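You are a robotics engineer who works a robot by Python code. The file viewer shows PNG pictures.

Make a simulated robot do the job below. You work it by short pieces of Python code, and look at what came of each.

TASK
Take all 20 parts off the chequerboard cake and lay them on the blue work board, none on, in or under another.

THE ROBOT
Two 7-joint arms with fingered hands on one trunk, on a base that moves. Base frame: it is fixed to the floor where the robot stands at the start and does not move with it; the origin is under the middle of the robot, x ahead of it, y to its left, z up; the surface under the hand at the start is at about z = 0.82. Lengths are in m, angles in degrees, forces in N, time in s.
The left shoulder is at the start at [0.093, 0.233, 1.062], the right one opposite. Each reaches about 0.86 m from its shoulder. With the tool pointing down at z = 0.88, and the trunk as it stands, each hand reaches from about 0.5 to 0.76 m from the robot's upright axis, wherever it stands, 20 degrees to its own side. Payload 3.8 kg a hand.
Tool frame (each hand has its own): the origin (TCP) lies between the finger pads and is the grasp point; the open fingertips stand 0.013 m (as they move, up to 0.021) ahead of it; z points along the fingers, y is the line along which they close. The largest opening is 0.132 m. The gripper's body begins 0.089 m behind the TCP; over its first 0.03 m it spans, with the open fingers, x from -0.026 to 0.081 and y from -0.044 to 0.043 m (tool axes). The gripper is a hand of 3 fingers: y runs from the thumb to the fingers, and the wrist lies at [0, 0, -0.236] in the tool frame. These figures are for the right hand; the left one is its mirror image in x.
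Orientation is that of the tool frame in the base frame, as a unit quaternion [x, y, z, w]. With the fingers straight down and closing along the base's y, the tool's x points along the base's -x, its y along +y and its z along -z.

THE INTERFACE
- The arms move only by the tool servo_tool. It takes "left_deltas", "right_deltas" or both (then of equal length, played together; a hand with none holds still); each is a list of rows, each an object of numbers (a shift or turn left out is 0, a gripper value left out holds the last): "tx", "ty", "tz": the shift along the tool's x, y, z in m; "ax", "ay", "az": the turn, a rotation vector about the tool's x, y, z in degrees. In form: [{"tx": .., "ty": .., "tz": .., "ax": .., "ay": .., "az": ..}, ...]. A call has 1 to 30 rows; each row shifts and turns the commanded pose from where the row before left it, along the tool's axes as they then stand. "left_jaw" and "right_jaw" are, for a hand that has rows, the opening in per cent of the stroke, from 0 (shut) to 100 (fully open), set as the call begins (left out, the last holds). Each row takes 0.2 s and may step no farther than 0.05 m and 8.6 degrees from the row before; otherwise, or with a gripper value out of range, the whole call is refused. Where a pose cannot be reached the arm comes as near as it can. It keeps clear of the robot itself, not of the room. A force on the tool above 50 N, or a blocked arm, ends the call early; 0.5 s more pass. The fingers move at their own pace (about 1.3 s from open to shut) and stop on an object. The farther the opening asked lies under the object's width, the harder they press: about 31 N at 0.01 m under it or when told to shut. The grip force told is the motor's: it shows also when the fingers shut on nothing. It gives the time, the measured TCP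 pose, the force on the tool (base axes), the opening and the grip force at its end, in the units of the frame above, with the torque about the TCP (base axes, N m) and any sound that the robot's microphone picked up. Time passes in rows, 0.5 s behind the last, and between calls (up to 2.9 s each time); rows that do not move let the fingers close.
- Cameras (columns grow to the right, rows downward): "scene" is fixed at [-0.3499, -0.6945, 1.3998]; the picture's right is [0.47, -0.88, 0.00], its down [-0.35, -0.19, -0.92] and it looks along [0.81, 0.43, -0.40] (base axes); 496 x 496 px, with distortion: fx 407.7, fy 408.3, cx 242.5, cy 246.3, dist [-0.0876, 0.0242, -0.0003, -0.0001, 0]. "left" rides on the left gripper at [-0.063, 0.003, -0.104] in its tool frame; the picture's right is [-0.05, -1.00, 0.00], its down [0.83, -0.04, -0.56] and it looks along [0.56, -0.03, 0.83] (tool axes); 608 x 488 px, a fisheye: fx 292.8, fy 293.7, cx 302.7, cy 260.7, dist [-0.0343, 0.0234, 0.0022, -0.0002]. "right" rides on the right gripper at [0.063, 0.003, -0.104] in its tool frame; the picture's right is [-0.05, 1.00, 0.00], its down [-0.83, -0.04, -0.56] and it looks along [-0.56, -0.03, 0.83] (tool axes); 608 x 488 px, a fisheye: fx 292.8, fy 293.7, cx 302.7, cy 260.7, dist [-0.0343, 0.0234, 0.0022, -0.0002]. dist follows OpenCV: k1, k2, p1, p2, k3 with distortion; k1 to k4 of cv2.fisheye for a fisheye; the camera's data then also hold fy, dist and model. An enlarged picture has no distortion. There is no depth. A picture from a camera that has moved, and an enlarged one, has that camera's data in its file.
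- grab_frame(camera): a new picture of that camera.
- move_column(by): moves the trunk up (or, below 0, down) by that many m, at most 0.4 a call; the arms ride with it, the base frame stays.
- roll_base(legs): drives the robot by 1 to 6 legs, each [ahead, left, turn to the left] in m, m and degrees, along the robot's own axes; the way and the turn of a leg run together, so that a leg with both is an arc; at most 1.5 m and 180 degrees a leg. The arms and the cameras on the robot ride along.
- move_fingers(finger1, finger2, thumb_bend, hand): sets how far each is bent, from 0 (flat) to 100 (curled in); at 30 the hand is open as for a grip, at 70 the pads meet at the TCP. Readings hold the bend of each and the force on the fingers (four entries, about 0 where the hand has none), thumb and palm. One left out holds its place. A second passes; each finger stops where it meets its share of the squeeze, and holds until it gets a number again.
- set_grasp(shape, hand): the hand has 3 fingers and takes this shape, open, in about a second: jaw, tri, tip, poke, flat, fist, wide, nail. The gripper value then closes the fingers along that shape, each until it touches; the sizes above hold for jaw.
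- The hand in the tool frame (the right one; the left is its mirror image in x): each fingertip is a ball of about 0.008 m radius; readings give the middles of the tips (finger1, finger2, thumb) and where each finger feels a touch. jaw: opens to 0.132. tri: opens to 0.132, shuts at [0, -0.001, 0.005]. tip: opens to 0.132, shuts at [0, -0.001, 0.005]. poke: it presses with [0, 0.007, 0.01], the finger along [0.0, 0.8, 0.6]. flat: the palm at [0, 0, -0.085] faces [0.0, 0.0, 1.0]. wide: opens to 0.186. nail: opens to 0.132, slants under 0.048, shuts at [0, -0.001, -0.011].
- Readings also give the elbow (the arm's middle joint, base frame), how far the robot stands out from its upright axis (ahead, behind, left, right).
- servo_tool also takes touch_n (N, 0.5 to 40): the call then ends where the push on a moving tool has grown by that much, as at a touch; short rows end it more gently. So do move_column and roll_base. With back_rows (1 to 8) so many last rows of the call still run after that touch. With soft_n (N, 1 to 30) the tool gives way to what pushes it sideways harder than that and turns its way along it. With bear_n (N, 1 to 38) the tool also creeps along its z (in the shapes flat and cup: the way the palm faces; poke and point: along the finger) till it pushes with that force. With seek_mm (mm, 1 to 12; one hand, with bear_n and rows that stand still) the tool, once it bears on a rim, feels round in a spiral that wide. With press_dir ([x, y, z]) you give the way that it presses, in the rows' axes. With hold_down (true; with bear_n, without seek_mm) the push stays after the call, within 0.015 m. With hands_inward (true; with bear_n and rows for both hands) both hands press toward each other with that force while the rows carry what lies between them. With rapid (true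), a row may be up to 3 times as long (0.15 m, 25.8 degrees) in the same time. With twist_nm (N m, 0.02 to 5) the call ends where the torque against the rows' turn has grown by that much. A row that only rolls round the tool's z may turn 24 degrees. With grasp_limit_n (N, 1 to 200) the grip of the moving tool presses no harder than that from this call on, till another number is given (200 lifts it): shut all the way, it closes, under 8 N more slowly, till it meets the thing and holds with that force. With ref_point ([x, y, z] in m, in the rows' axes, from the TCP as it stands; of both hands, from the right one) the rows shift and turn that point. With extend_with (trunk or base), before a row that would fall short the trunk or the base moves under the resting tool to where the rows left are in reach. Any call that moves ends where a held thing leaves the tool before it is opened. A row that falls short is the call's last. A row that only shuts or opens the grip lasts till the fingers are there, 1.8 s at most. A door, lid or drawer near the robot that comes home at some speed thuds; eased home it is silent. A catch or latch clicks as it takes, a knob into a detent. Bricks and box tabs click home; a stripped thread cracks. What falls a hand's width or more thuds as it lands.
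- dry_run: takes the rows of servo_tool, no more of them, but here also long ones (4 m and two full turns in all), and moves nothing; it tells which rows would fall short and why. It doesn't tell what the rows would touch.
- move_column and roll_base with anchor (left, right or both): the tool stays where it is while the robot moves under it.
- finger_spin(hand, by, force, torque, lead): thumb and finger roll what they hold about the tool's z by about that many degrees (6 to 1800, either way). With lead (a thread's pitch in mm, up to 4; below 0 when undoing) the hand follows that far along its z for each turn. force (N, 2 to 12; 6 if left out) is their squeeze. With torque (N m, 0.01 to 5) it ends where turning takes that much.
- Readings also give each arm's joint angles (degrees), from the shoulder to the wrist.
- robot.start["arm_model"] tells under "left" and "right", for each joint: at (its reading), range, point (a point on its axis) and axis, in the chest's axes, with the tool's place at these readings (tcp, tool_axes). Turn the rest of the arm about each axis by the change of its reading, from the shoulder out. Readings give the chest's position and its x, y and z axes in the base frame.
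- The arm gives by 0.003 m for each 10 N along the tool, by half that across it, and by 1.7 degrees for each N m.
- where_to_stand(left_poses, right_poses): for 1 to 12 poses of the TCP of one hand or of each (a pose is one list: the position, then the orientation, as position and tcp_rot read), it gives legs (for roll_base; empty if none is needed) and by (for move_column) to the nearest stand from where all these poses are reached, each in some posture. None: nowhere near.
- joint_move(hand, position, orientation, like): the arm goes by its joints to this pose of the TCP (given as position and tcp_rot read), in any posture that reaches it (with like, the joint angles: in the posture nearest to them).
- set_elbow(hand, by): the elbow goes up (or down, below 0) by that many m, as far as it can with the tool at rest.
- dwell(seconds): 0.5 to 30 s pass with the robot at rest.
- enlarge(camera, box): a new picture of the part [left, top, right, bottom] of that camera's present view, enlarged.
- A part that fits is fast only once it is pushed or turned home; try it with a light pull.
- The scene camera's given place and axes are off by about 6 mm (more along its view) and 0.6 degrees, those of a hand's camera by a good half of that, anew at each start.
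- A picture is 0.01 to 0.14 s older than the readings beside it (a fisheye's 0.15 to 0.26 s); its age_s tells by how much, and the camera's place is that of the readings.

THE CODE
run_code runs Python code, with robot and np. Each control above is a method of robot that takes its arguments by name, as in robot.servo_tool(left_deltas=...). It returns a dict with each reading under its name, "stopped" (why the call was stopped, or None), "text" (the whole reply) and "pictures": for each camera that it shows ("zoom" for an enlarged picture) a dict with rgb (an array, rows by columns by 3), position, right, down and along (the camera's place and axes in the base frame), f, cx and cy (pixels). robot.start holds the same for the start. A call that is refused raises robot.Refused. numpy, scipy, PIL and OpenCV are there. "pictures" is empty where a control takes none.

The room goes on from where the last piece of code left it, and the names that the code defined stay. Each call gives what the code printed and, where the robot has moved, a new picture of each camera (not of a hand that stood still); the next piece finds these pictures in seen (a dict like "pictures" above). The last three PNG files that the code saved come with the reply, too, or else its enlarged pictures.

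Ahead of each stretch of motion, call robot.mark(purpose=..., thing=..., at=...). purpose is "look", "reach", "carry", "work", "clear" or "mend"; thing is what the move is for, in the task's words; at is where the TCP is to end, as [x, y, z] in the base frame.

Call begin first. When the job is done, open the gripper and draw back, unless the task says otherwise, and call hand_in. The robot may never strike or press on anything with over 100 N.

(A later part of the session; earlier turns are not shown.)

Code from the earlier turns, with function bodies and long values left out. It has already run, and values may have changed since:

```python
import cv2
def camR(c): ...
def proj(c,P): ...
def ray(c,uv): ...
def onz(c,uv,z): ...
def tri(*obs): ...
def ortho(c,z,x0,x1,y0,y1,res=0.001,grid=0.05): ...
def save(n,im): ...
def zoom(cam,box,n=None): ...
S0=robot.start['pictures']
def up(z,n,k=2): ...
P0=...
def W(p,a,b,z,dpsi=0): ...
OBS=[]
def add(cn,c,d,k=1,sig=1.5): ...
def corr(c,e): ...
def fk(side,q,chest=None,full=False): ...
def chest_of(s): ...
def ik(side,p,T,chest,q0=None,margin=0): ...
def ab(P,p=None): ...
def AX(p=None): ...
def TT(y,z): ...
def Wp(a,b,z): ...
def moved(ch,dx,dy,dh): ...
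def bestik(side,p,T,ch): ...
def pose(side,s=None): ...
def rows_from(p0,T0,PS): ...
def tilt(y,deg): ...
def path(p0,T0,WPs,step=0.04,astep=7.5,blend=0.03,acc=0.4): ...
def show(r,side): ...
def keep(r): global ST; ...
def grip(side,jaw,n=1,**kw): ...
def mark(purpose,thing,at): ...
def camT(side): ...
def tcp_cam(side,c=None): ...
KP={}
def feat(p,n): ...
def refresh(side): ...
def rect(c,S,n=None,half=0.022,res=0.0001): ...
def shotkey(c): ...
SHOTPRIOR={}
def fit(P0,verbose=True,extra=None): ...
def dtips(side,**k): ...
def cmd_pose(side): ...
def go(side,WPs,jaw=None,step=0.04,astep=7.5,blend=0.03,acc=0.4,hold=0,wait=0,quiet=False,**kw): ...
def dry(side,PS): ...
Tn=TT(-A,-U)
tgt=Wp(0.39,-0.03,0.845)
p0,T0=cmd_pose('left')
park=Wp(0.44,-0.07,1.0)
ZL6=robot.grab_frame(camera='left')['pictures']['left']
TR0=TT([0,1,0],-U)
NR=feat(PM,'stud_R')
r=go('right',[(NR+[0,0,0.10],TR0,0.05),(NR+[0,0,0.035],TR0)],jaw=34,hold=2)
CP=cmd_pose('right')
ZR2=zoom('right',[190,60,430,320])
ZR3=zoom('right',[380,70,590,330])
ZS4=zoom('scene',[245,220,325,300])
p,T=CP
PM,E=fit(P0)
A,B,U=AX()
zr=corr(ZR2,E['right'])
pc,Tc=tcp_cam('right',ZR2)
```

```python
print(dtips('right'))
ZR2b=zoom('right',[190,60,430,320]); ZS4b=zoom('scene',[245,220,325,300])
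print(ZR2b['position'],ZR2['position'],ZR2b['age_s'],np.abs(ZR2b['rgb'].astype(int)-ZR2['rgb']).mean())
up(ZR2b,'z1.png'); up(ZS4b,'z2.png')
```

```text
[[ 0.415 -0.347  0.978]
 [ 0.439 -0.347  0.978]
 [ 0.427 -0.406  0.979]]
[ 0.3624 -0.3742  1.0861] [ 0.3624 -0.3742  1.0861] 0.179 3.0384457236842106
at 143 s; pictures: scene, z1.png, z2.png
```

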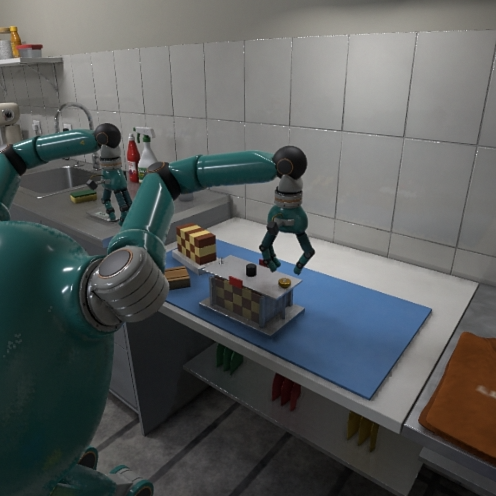

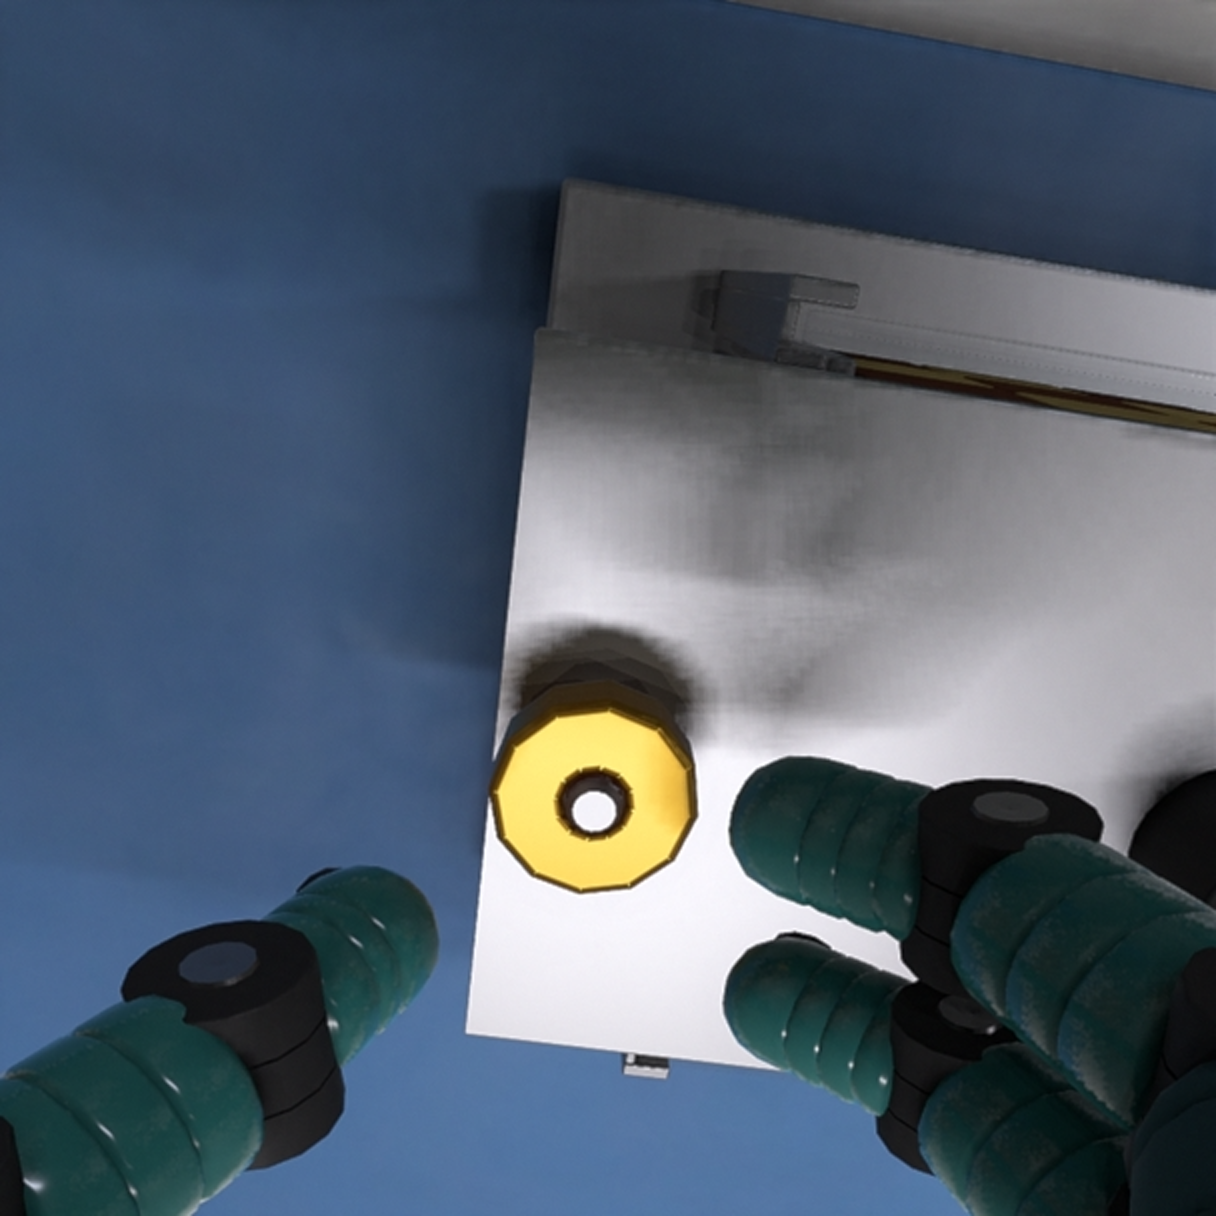

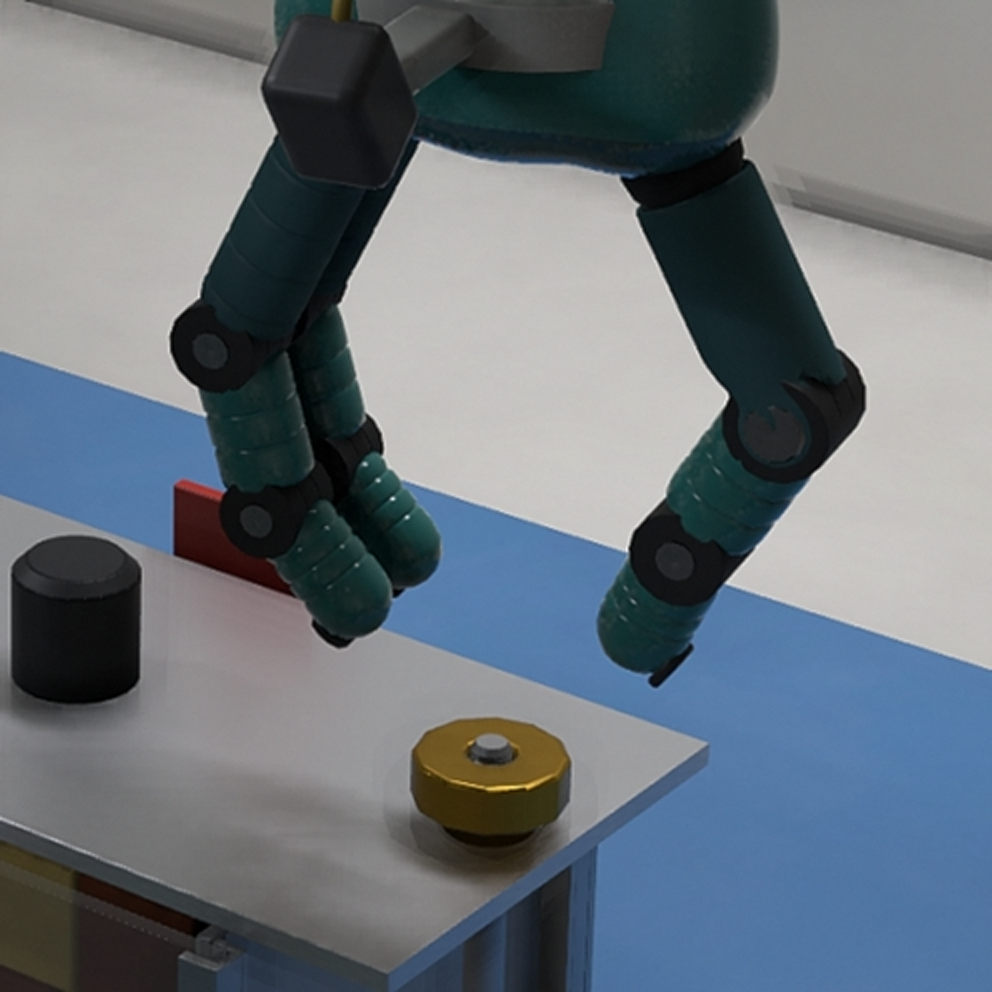

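```python
OBS[:]=[o for o in OBS if o[2] not in('r1','r2','r3')]
PM,E=fit(P0); A,B,U=AX(); print(feat(PM,'stud_L'),feat(PM,'stud_R'))
def drawtips(c,side,tips,n,k=2):
    p,T=tcp_cam(side,c); cc=corr(c,E[side]); im=cv2.resize(c['rgb'],None,fx=k,fy=k,interpolation=cv2.INTER_CUBIC)
    for t in tips:
        Q=p+T@np.array(t); d=Q-cc['position']; d/=np.linalg.norm(d); e1=np.cross(d,[0.3,0.5,0.1]); e1/=np.linalg.norm(e1); e2=np.cross(d,e1)
        th=np.linspace(0,2*np.pi,40); uv=proj(cc,Q+0.008*(np.outer(np.cos(th),e1)+np.outer(np.sin(th),e2)))
        cv2.polylines(im,[((uv+0.5)*k).astype(np.int32)],True,(255,0,255),1)
    save(n,im)
drawtips(S0['right'],'right',robot.start['right_fingertips'],'z1.png')
drawtips(robot.grab_frame(camera='right')['pictures']['right'],'right',r['right_fingertips'],'z2.png')
drawtips(robot.grab_frame(camera='left')['pictures']['left'],'left',r['left_fingertips'],'z3.png')
print(r['right_bend'],r['left_bend'],r['left_fingertips'])
```

```text
cx=0.4457(0.5) cy=-0.2792(0.5) psi=0.1889(2.5) zb=0.8302(0.8) Ba=0.1141(0.4) Bb=0.0742(0.3) zB=0.8421(0.7) La=0.1139(0.4) Lb=0.0545(0.2) zL=0.9310(0.6) Sa=0.0991(0.4) zS=0.9485(0.6) zK=0.9572(0.6) Ta=0.0198(0.2) Tb=0.0611(0.3) zT=0.9460(0.6) zT0=0.9243(0.7) Pa=0.0833(0.3) Pb=0.0646(0.3) zP=0.9240(0.6) w=0.0283(0.2) Fb=0.0540(0.3) lo_a=-0.0003(0.2) lo_b=-0.0002(0.2) ta=-0.0000(0.3) tfa=-0.0002(0.4) bl=0.4471(1.4) br=-0.3687(1.6) bn=-0.1044(0.8) bf=0.2915(2.7) dpsi=0.0013(1.7)
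scene [-2.2134 -1.1329  1.9905] [-0.0167 -0.7347  0.26  ]
right [-2.8229 -0.796   0.1289] [ 0.2008 -0.2977 -0.1311]
left [-2.7601  0.1001 -6.5412] [-0.1447  0.0452 -0.1124]
shots [[-0.3, 0.2, -0.3], [1.9, 1.0, 0.7], [0.2, -0.2, -0.0], [0.5, 1.1, -1.3], [0.0, 0.2, -0.6], [0.8, -0.6, -0.4]]
rms 0.6770660101331991
left knob [-0.4532  3.1855]
[ 0.4643 -0.1819  0.9485] [ 0.4271 -0.3765  0.9485]
[58.0, 58.0, 57.0] [57.0, 57.0, 57.0] [[-0.0124, 0.0295, 0.005], [0.0121, 0.0288, 0.0057], [0.0001, -0.0303, 0.0032]]
at 143 s; pictures: z1.png, z2.png, z3.png
```

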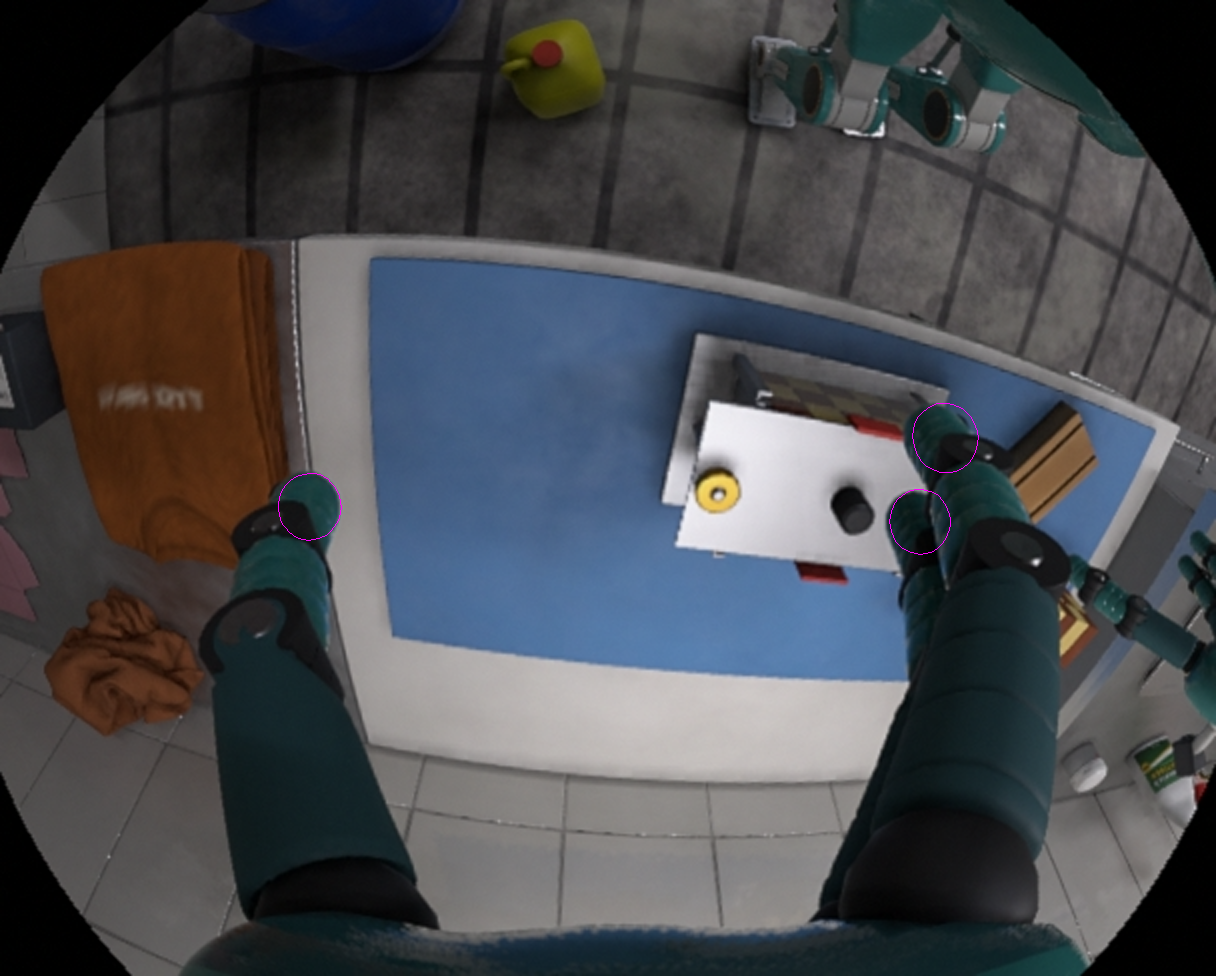

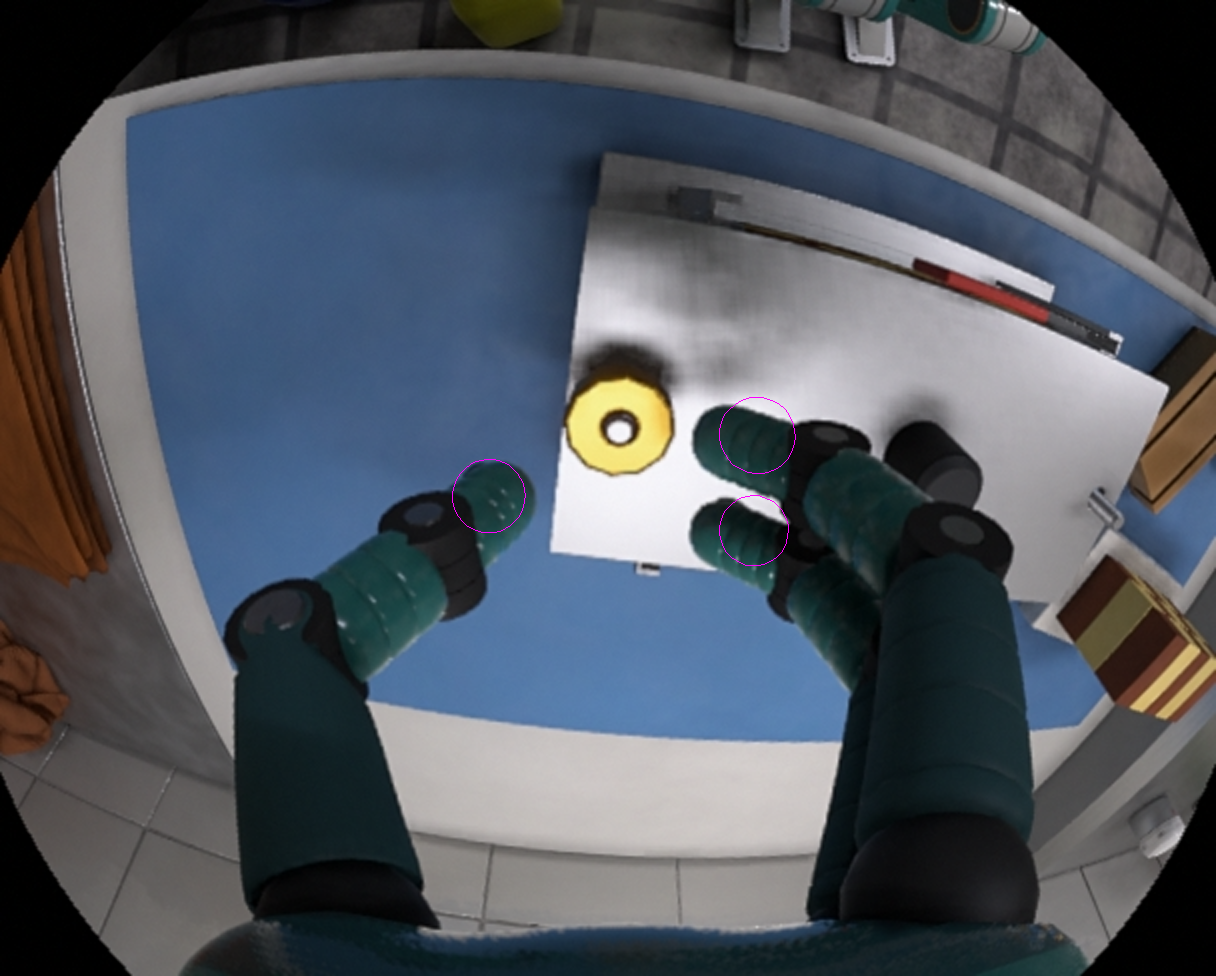

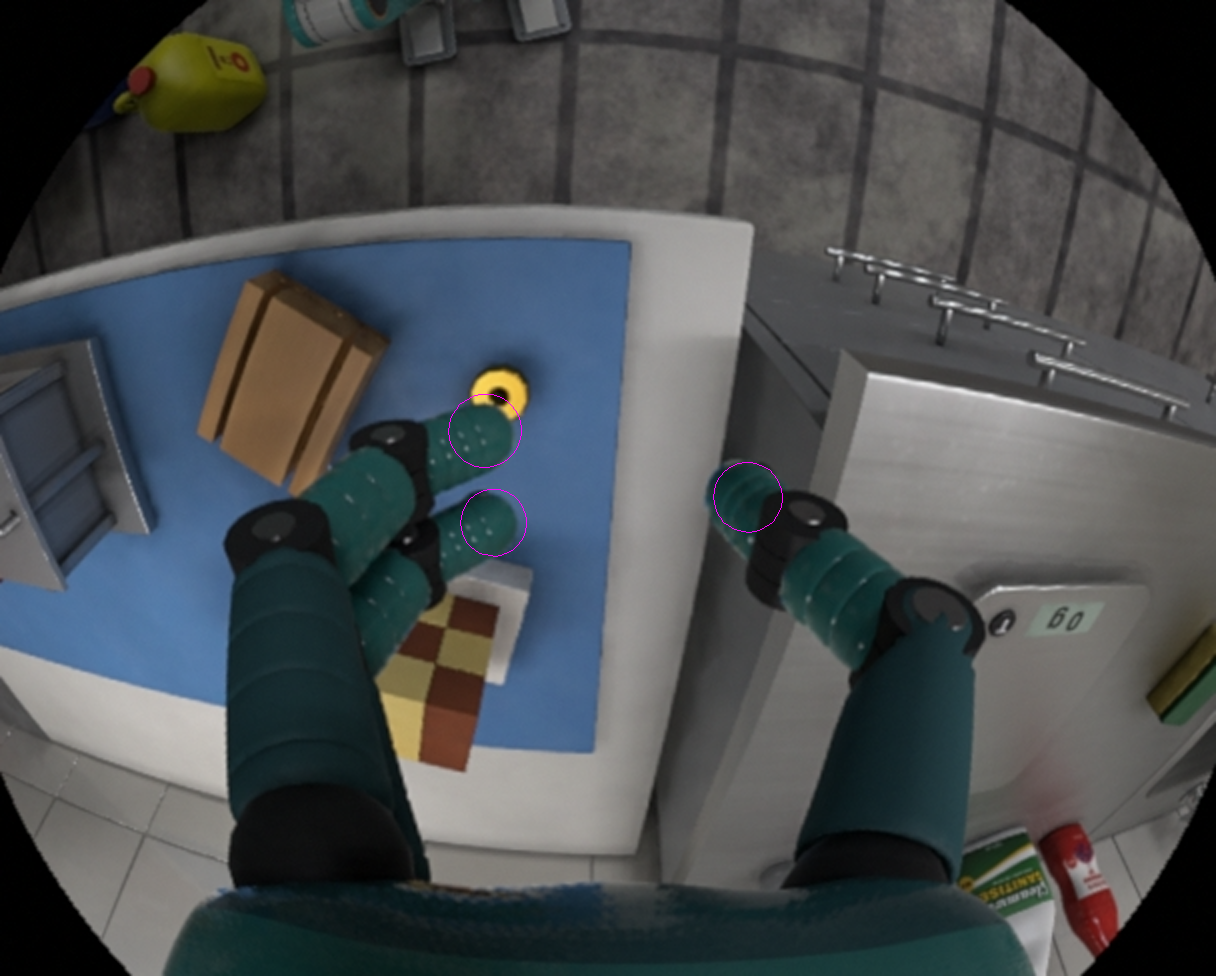

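```python
NR=feat(PM,'stud_R'); NR[2]=0.9468
r=go('right',[(NR,TR0)],jaw=39,step=0.008,touch_n=4)
print(r['right_fingertips'])
drawtips(robot.grab_frame(camera='right')['pictures']['right'],'right',r['right_fingertips'],'z1.png')
z=zoom('scene',[255,245,315,305],'z2.png')
```

```text
t 144.6 right abz [-0.0994 -0.0002] 0.9464 z-axis [ 0.    -0.002 -1.   ] y-axis(a,b) [ 0.9818 -0.1897] F [-0.1, 0.9, -0.3] gap 0.0518 grip 0.1 ff [0.1, 0.1, 0.2, 0.1, 0.1, 0.0] q [139.4, -2.4, 97.7, 115.2, 73.0, 96.5, 5.3]  
    ["right joints allow a turn about the tool's z of: [170.0, -190.0]"]
[[0.0117, 0.0338, 0.0044], [-0.0114, 0.0338, 0.005], [-0.0005, -0.0346, 0.0032]]
at 145 s; pictures: scene, right, z1.png, z2.png
```

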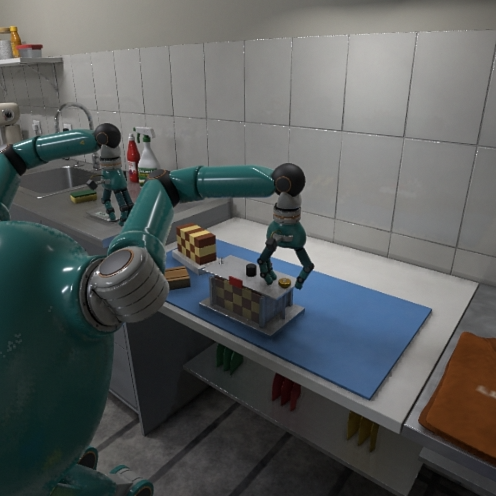

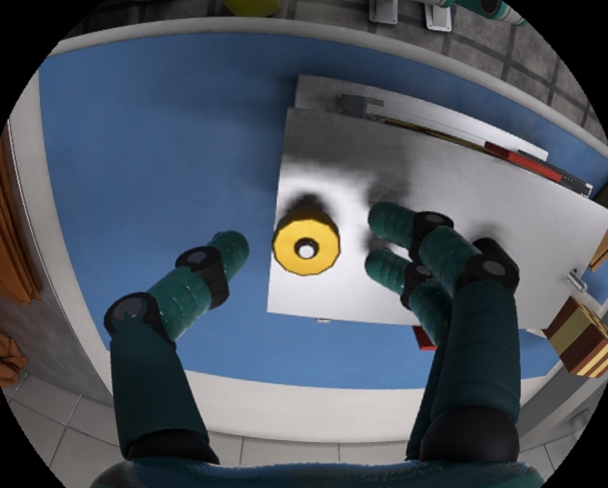

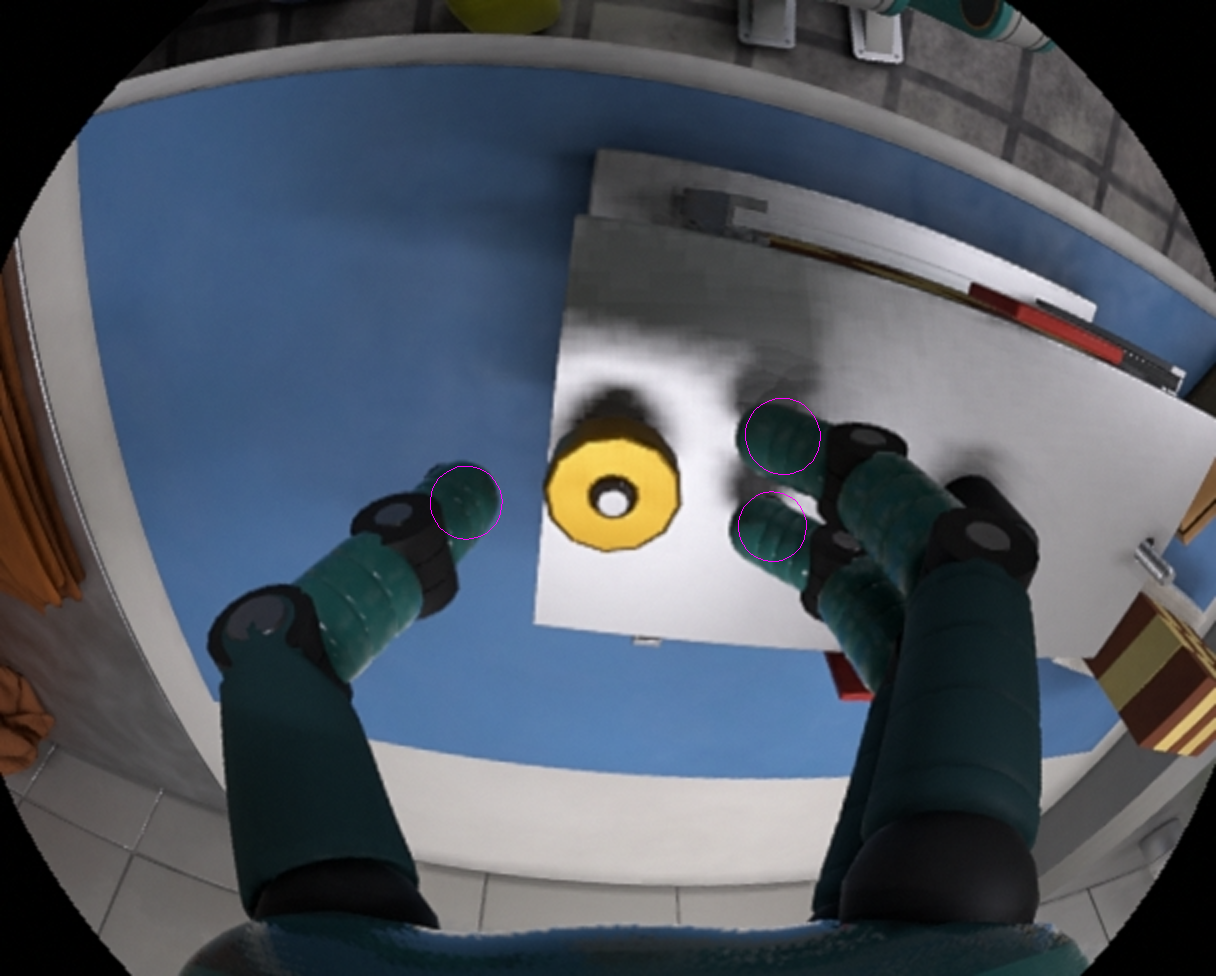

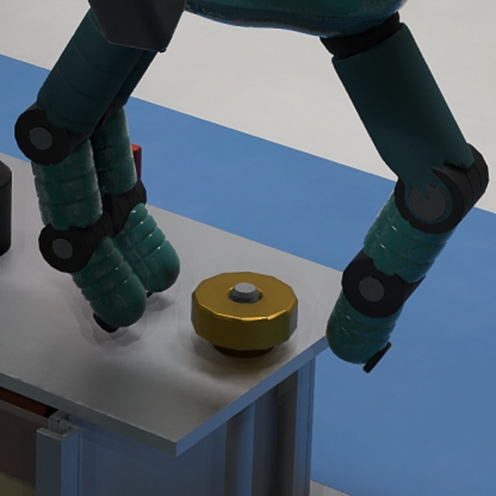

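```python
mark('work','right nut of the chequerboard cake',NR+[0,0,0.01])
r=keep(robot.finger_spin(hand='right',by=-1800,lead=-1.1,force=8)); show(r,'right'); print(r['right_position'],r['right_fingertips'])
z=zoom('right',[210,160,400,350],'z1.png'); ZN3=zoom('scene',[255,245,315,305],'z2.png')
SR=feat(PM,'stud_R')-[0,0,0.005]
save('z3.png',np.hstack([rect(ZS4,SR),rect(ZN3,SR)]))
```

```text
t 216.1 right abz [-0.0979 -0.0005] 0.9493 z-axis [ 0.0036 -0.0043 -1.    ] y-axis(a,b) [-1.      0.0047] F [0.5, -0.6, -0.4] gap 0.0283 grip 0.0 ff [0.1, 0.1, 0.1, 0.1, 0.0, 0.0] q [130.6, -3.0, 87.5, 115.2, 77.2, 106.0, -166.5]  
    ['fingers rolled: -890.0', 'strokes: 8']
[0.4268, -0.3753, 0.9493] [[0.0117, 0.0233, 0.0058], [-0.0111, 0.0232, 0.0061], [-0.0001, -0.0254, 0.0055]]
at 216 s; pictures: scene, right, z1.png, z2.png, z3.png
```

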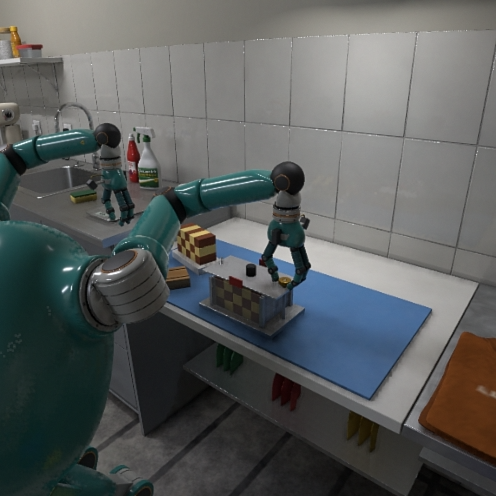

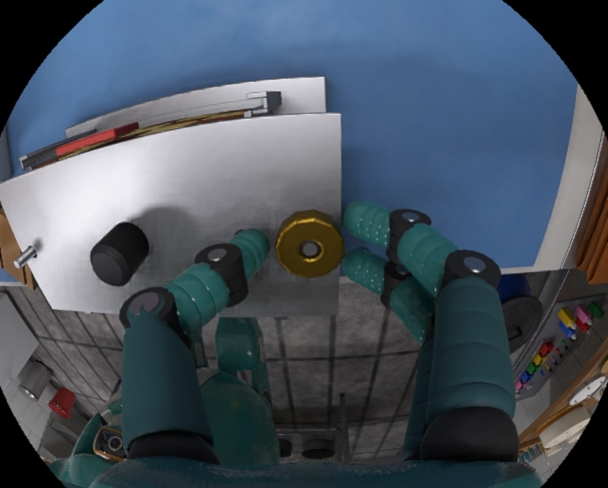

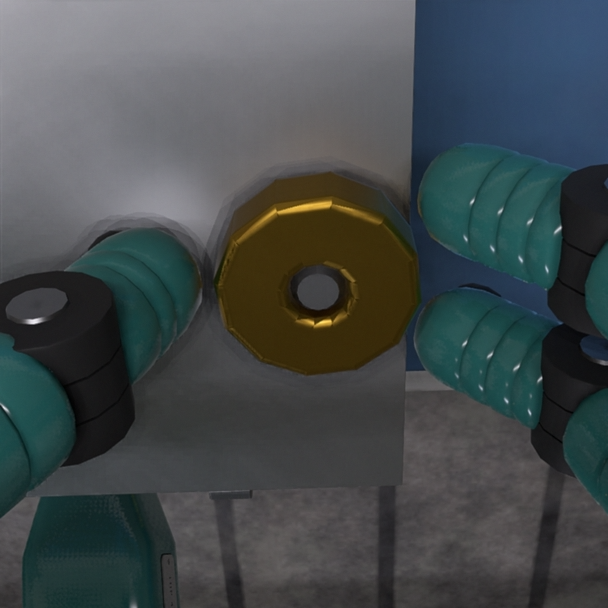

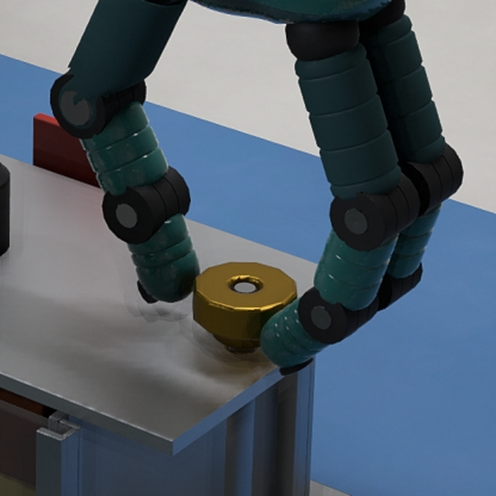

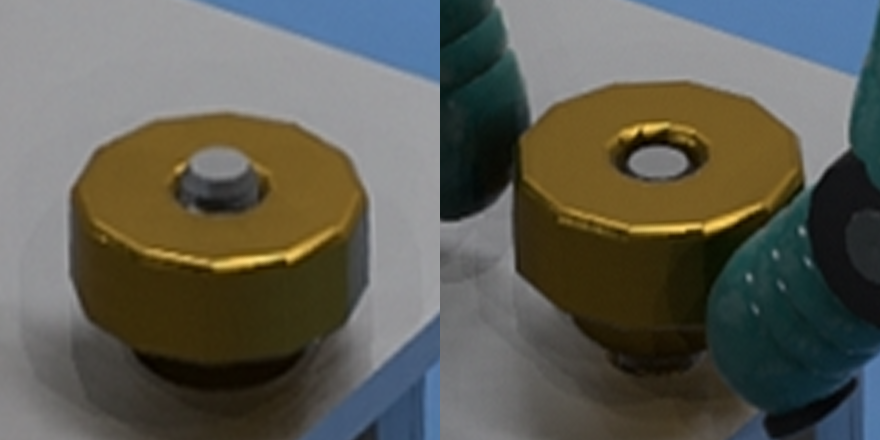

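```python
r=keep(robot.finger_spin(hand='right',by=-1800,lead=-1.25,force=8)); show(r,'right'); print(r['right_position'],r['right_fingertips'])
z=zoom('right',[210,160,400,350],'z1.png'); ZN3=zoom('scene',[255,245,315,305],'z2.png')
save('z3.png',np.hstack([rect(ZS4,SR),rect(ZN3,SR)]))
```

```text
t 258.3 right abz [-0.0985 -0.0001] 0.9567 z-axis [ 0.0018 -0.0022 -1.    ] y-axis(a,b) [-1.      0.0027] F [1.0, -0.9, 0.1] gap 0.0201 grip 7.6 ff [4.1, 4.0, 0.0, 0.1, 7.6, 0.1] q [135.5, -2.6, 92.1, 114.5, 74.3, 101.8, -164.8] STOP it has come off its thread and is still held
    ['fingers rolled: -540.0', 'strokes: 4', 'stopped: it has come off its thread and is still held']
[0.4271, -0.376, 0.9567] [[0.0119, 0.0172, 0.0052], [-0.0114, 0.0176, 0.0052], [-0.0003, -0.0196, 0.0037]]
at 258 s; pictures: scene, right, z1.png, z2.png, z3.png
```

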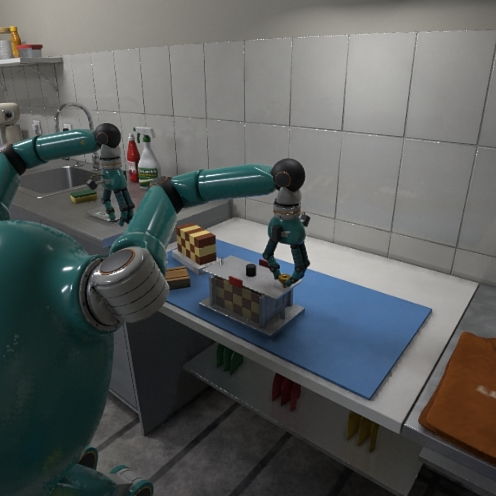

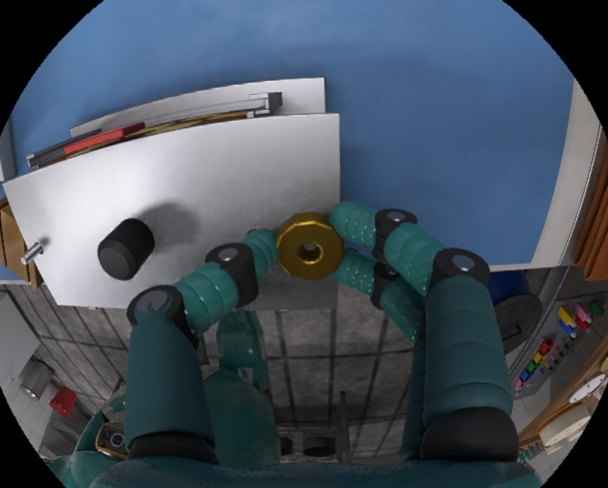

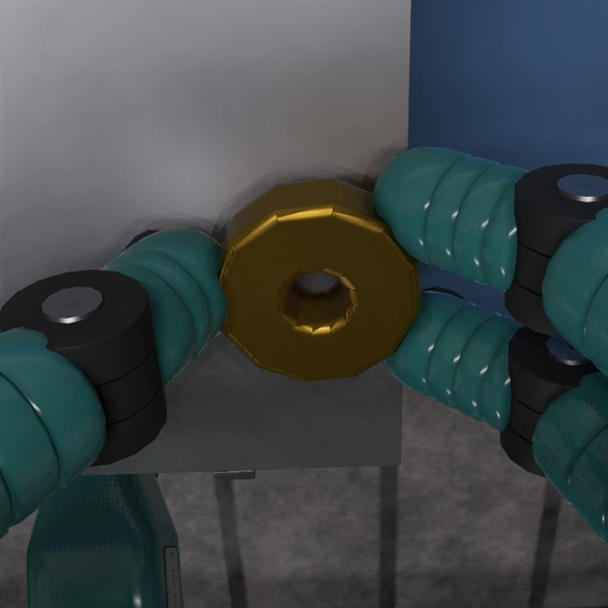

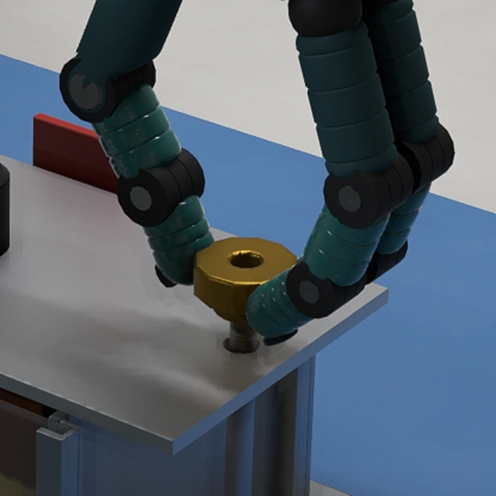

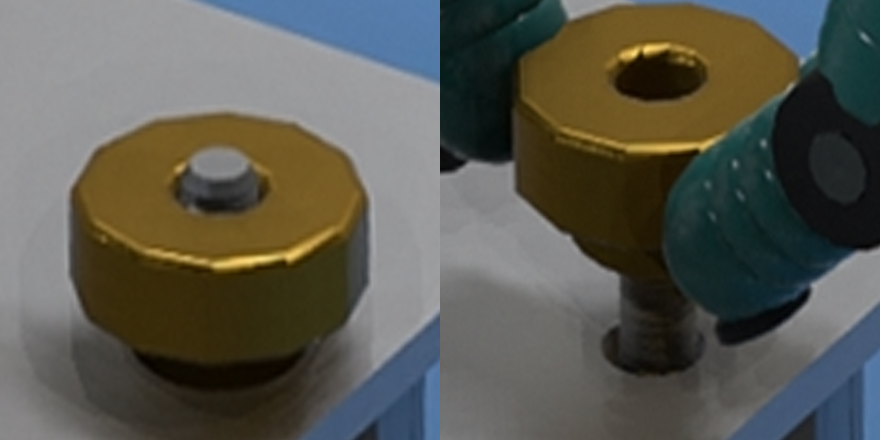

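```python
TB=TT(B,-U); p0,T0=cmd_pose('right'); Tm=TT(B-A,-U)
pre=[(p0+[0,0,0.03],T0),(Wp(-0.13,0.05,0.98),Tm),(Wp(-0.15,0.08,0.9),TB)]
print(dry('right',pre+[(Wp(-0.15,0.08,0.845),TB),(Wp(-0.1,0.05,1.0),TB),(Wp(0,0,1.0),TB),(Wp(0,0,0.952),TB),(Wp(0,0,0.99),TB),(Wp(-0.245,-0.043,0.98),TB),(Wp(-0.245,-0.043,0.855),TB),(Wp(-0.2,-0.05,1.0),TB),(Wp(0,-0.059,1.0),TB),(Wp(0,-0.059,0.945),TB),(Wp(0,-0.059,1.04),TB),(Wp(-0.2,0,1.0),tilt(1,30)),(Wp(-0.278,0.19,0.87),tilt(1,65)),(Wp(-0.278,0.06,0.87),tilt(1,65))]))
for a,b in [(0.19,0.228),(0.1,0.228),(0,0.228),(-0.17,0.228),(0.19,0.2),(-0.17,0.2),(0.19,0.17),(0.18,0),(0.056,0)]:
    print(a,b,dry('right',pre+[(Wp(0,0.1,0.98),TB),(Wp(a,b,0.93),TB),(Wp(a,b,0.855),TB)]))
```

```text
right hand would fall short: row 2, 3, 4, 5, 6, 7, 8, 9, 10, 11, 12, 13, 14, 15, 16, 17 (row 2: joint 1, 7 at its end (1 is at the shoulder); short by 0.014 m and 11.0 degrees; another posture of the arm reaches the last pose; with extend_with the robot looks for a place from which the rows are in reach)
0.19 0.228 right hand would fall short: row 2, 3, 4, 5, 6 (row 2: joint 1, 7 at its end (1 is at the shoulder); short by 0.014 m and 11.0 degrees; another posture of the arm reaches the last pose; with extend_with the robot looks for a place from which the rows are in reach)
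0.1 0.228 right hand would fall short: row 2, 3, 4, 5, 6 (row 2: joint 1, 7 at its end (1 is at the shoulder); short by 0.014 m and 11.0 degrees; another posture of the arm reaches the last pose; with extend_with the robot looks for a place from which the rows are in reach)
0 0.228 right hand would fall short: row 2, 3, 4, 5, 6 (row 2: joint 1, 7 at its end (1 is at the shoulder); short by 0.014 m and 11.0 degrees; another posture of the arm reaches the last pose; with extend_with the robot looks for a place from which the rows are in reach)
-0.17 0.228 right hand would fall short: row 2, 3, 4, 5, 6 (row 2: joint 1, 7 at its end (1 is at the shoulder); short by 0.014 m and 11.0 degrees; another posture of the arm reaches the last pose; with extend_with the robot looks for a place from which the rows are in reach)
0.19 0.2 right hand would fall short: row 2, 3, 4, 5, 6 (row 2: joint 1, 7 at its end (1 is at the shoulder); short by 0.014 m and 11.0 degrees; another posture of the arm reaches the last pose; with extend_with the robot looks for a place from which the rows are in reach)
-0.17 0.2 right hand would fall short: row 2, 3, 4, 5, 6 (row 2: joint 1, 7 at its end (1 is at the shoulder); short by 0.014 m and 11.0 degrees; another posture of the arm reaches the last pose; with extend_with the robot looks for a place from which the rows are in reach)
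0.19 0.17 right hand would fall short: row 2, 3, 4, 5, 6 (row 2: joint 1, 7 at its end (1 is at the shoulder); short by 0.014 m and 11.0 degrees; another posture of the arm reaches the last pose; with extend_with the robot looks for a place from which the rows are in reach)
0.18 0 right hand would fall short: row 2, 3, 4, 5, 6 (row 2: joint 1, 7 at its end (1 is at the shoulder); short by 0.014 m and 11.0 degrees; another posture of the arm reaches the last pose; with extend_with the robot looks for a place from which the rows are in reach)
0.056 0 right hand would fall short: row 2, 3, 4, 5, 6 (row 2: joint 1, 7 at its end (1 is at the shoulder); short by 0.014 m and 11.0 degrees; another posture of the arm reaches the last pose; with extend_with the robot looks for a place from which the rows are in reach)
at 258 s; pictures: scene
```

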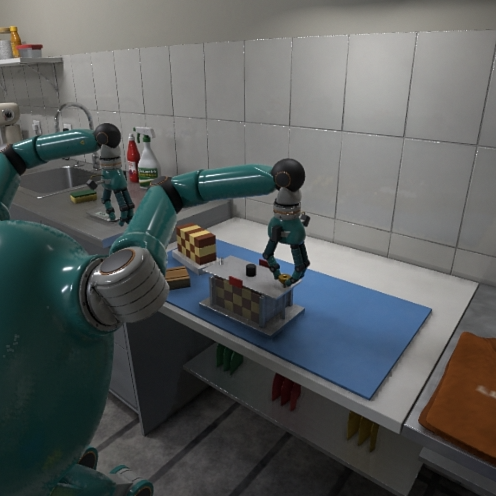

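```python
TB=TT(-B,-U); Tm=TT(-B-A,-U)
pre=[(p0+[0,0,0.03],T0),(Wp(-0.13,0.05,0.98),Tm),(Wp(-0.15,0.08,0.9),TB)]
print(dry('right',pre+[(Wp(-0.15,0.08,0.845),TB),(Wp(-0.1,0.05,1.0),TB),(Wp(0,0,1.0),TB),(Wp(0,0,0.952),TB),(Wp(0,0,0.99),TB),(Wp(-0.245,-0.043,0.98),TB),(Wp(-0.245,-0.043,0.855),TB),(Wp(-0.2,-0.05,1.0),TB),(Wp(0,-0.059,1.0),TB),(Wp(0,-0.059,0.945),TB),(Wp(0,-0.059,1.04),TB),(Wp(-0.2,0,1.0),tilt(-1,30)),(Wp(-0.278,0.19,0.87),tilt(-1,65)),(Wp(-0.278,0.06,0.87),tilt(-1,65))]))
for a,b in [(0.19,0.228),(0.1,0.228),(0,0.228),(-0.17,0.228),(0.19,0.2),(-0.17,0.2),(0.19,0.17),(0.18,0),(0.056,0)]:
    print(a,b,dry('right',pre+[(Wp(0,0.1,0.98),TB),(Wp(a,b,0.93),TB),(Wp(a,b,0.855),TB)]))
```

```text
every row is in reach
0.19 0.228 right hand would fall short: row 5 (row 5: the arm is stretched; short by 0.009 m and 0.0 degrees; another posture of the arm reaches the last pose; with extend_with the robot looks for a place from which the rows are in reach)
0.1 0.228 every row is in reach
0 0.228 every row is in reach
-0.17 0.228 every row is in reach
0.19 0.2 every row is in reach
-0.17 0.2 every row is in reach
0.19 0.17 every row is in reach
0.18 0 right hand would fall short: row 5, 6 (row 5: joint 1, 2 at its end (1 is at the shoulder); short by 0.022 m and 0.0 degrees; another posture of the arm reaches the last pose; with extend_with the robot looks for a place from which the rows are in reach)
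0.056 0 every row is in reach
at 258 s; pictures: scene
```

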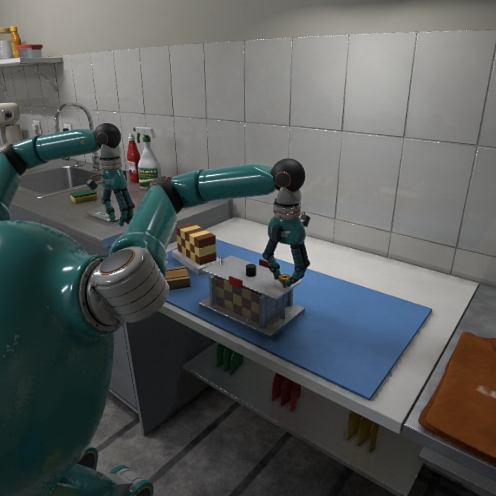

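```python
p0,T0=cmd_pose('right'); tgt=Wp(-0.338,0.04,0.844)
print(dry('right',[(p0+[0,0,0.03],T0),(Wp(-0.2,0.02,0.97),Tm),(tgt+[0,0,0.06],TB),(tgt,TB)]))
mark('carry','right nut of the chequerboard cake',tgt)
r=go('right',[(p0+[0,0,0.016],T0)],step=0.008)
r=go('right',[(p0+[0,0,0.025]-0.03*A,TT(-A-0.2*B,-U),0.015),(tgt+[0,0,0.09],TT(-0.3*A-B,-U),0.08),(tgt+[0,0,0.011],TB)],step=0.035)
r=go('right',[(tgt-[0,0,0.006],TB)],step=0.003,acc=1,touch_n=3)
print(cmd_pose('right')[0])
z=zoom('right',[210,160,400,350],'z1.png'); z=zoom('scene',[350,310,410,370],'z2.png')
```

```text
every row is in reach
t 259.5 right abz [-0.0983 -0.0007] 0.971 z-axis [ 0.0016 -0.0042 -1.    ] y-axis(a,b) [-1.      0.0027] F [-0.1, -0.2, -1.1] gap 0.0203 grip 31.2 ff [16.9, 15.7, 0.1, 0.0, 29.2, 0.0] q [143.1, -1.5, 97.5, 113.3, 69.4, 96.6, -162.5]  
    ["right joints allow a turn about the tool's z of: [340.0, -10.0]"]
t 262.7 right abz [-0.3393  0.0395] 0.855 z-axis [ 0.0015  0.0013 -1.    ] y-axis(a,b) [-0.0004 -1.    ] F [0.3, -1.0, -1.4] gap 0.0203 grip 30.8 ff [17.8, 16.0, 0.1, 0.0, 29.4, 0.1] q [119.3, 36.6, 103.7, 82.3, 85.9, 91.4, -82.0]  
    ["right joints allow a turn about the tool's z of: [250.0, -90.0]"]
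t 264.6 right abz [-0.3389  0.0393] 0.8431 z-axis [ 0.0015  0.0013 -1.    ] y-axis(a,b) [-0.0019 -1.    ] F [-1.2, 0.0, -0.5] gap 0.0205 grip 31.2 ff [18.8, 16.5, 0.0, 0.0, 30.7, 0.1] q [118.2, 36.1, 104.9, 82.4, 86.9, 90.4, -81.9] STOP stopped in row 6 (right hand): the force on the tool changed by as much as was asked; the commanded pose now lies on the row's line, as far along as the tool got
    ["right joints allow a turn about the tool's z of: [250.0, -90.0]", "stopped in row 6 (right hand): the force on the tool changed by as much as was asked; the commanded pose now lies on the row's line, as far along as the tool got"]
[ 0.4213 -0.6186  0.842 ]
at 265 s; pictures: scene, right, z1.png, z2.png
```

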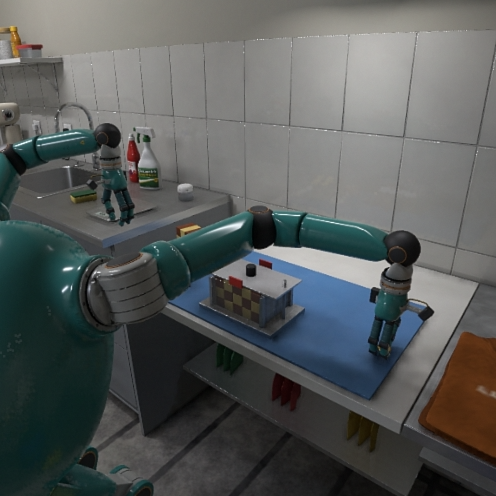

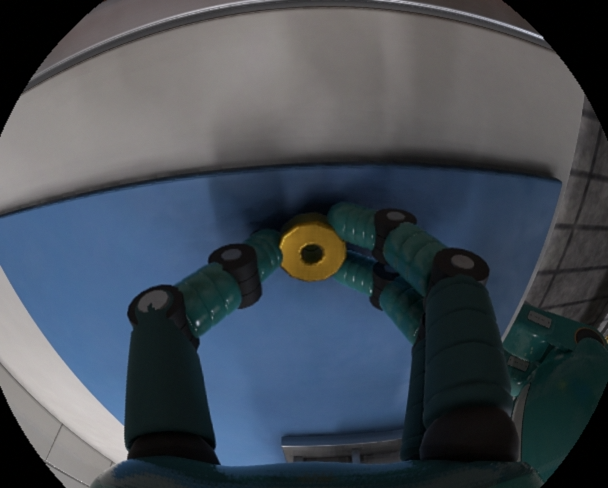

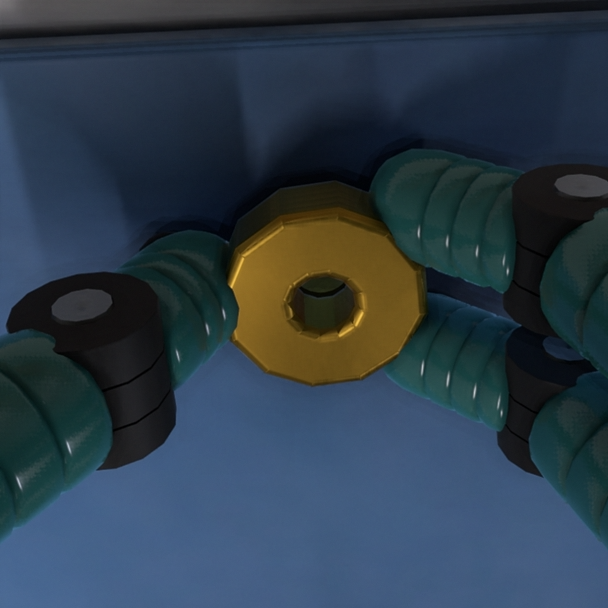

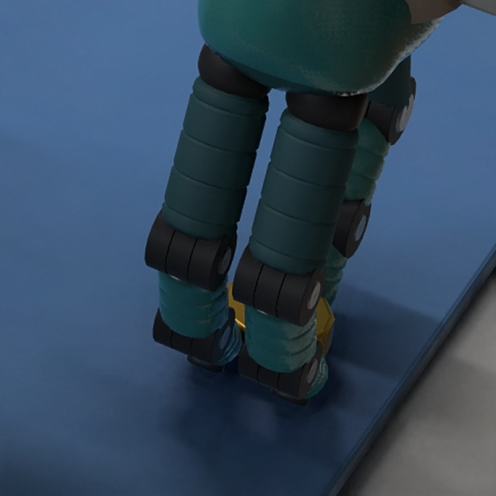

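```python
p0,T0=cmd_pose('right'); K=Wp(0,0,0.951)
mark('clear','right nut of the chequerboard cake',p0+[0,0,0.04])
r=grip('right',32,n=2)
mark('reach','lid of the chequerboard cake',K)
r=go('right',[(p0+[0,0,0.07],TB,0.05),(Wp(-0.17,0.02,1.0),TB,0.08),(Wp(-0.03,0,1.0),TB,0.03),(Wp(0,0,0.982),TB)],acc=0.3)
CP=cmd_pose('right')
ZR4=zoom('right',[150,60,470,350]); up(ZR4,'z1.png')
ZS5=zoom('scene',[215,225,295,305]); up(ZS5,'z2.png')
print(r['right_elbow'],r['right_fingertips'])
```

```text
t 266.1 right abz [-0.3388  0.0388] 0.8432 z-axis [ 0.  0. -1.] y-axis(a,b) [-0.0019 -1.    ] F [0.2, -0.8, 1.5] gap 0.0428 grip 0.0 ff [1.6, 0.2, 0.1, 0.0, 0.0, 0.0] q [118.2, 36.0, 104.9, 82.5, 86.9, 90.4, -81.9]  
    ["right joints allow a turn about the tool's z of: [250.0, -90.0]"]
t 269.2 right abz [-0.0002 -0.0013] 0.9818 z-axis [ 0.  0. -1.] y-axis(a,b) [-0.0004 -1.    ] F [-0.2, -0.4, 0.5] gap 0.0422 grip 0.0 ff [0.1, 0.0, 0.0, 0.0, 0.0, 0.0] q [147.0, -16.0, 98.6, 114.3, 69.9, 101.6, -59.3]  
    ["right joints allow a turn about the tool's z of: [230.0, -120.0]"]
[0.3204, -0.0158, 1.144] [[0.0122, 0.0288, 0.0053], [-0.0116, 0.029, 0.0063], [-0.0008, -0.0308, 0.003]]
at 269 s; pictures: scene, right, z1.png, z2.png
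```

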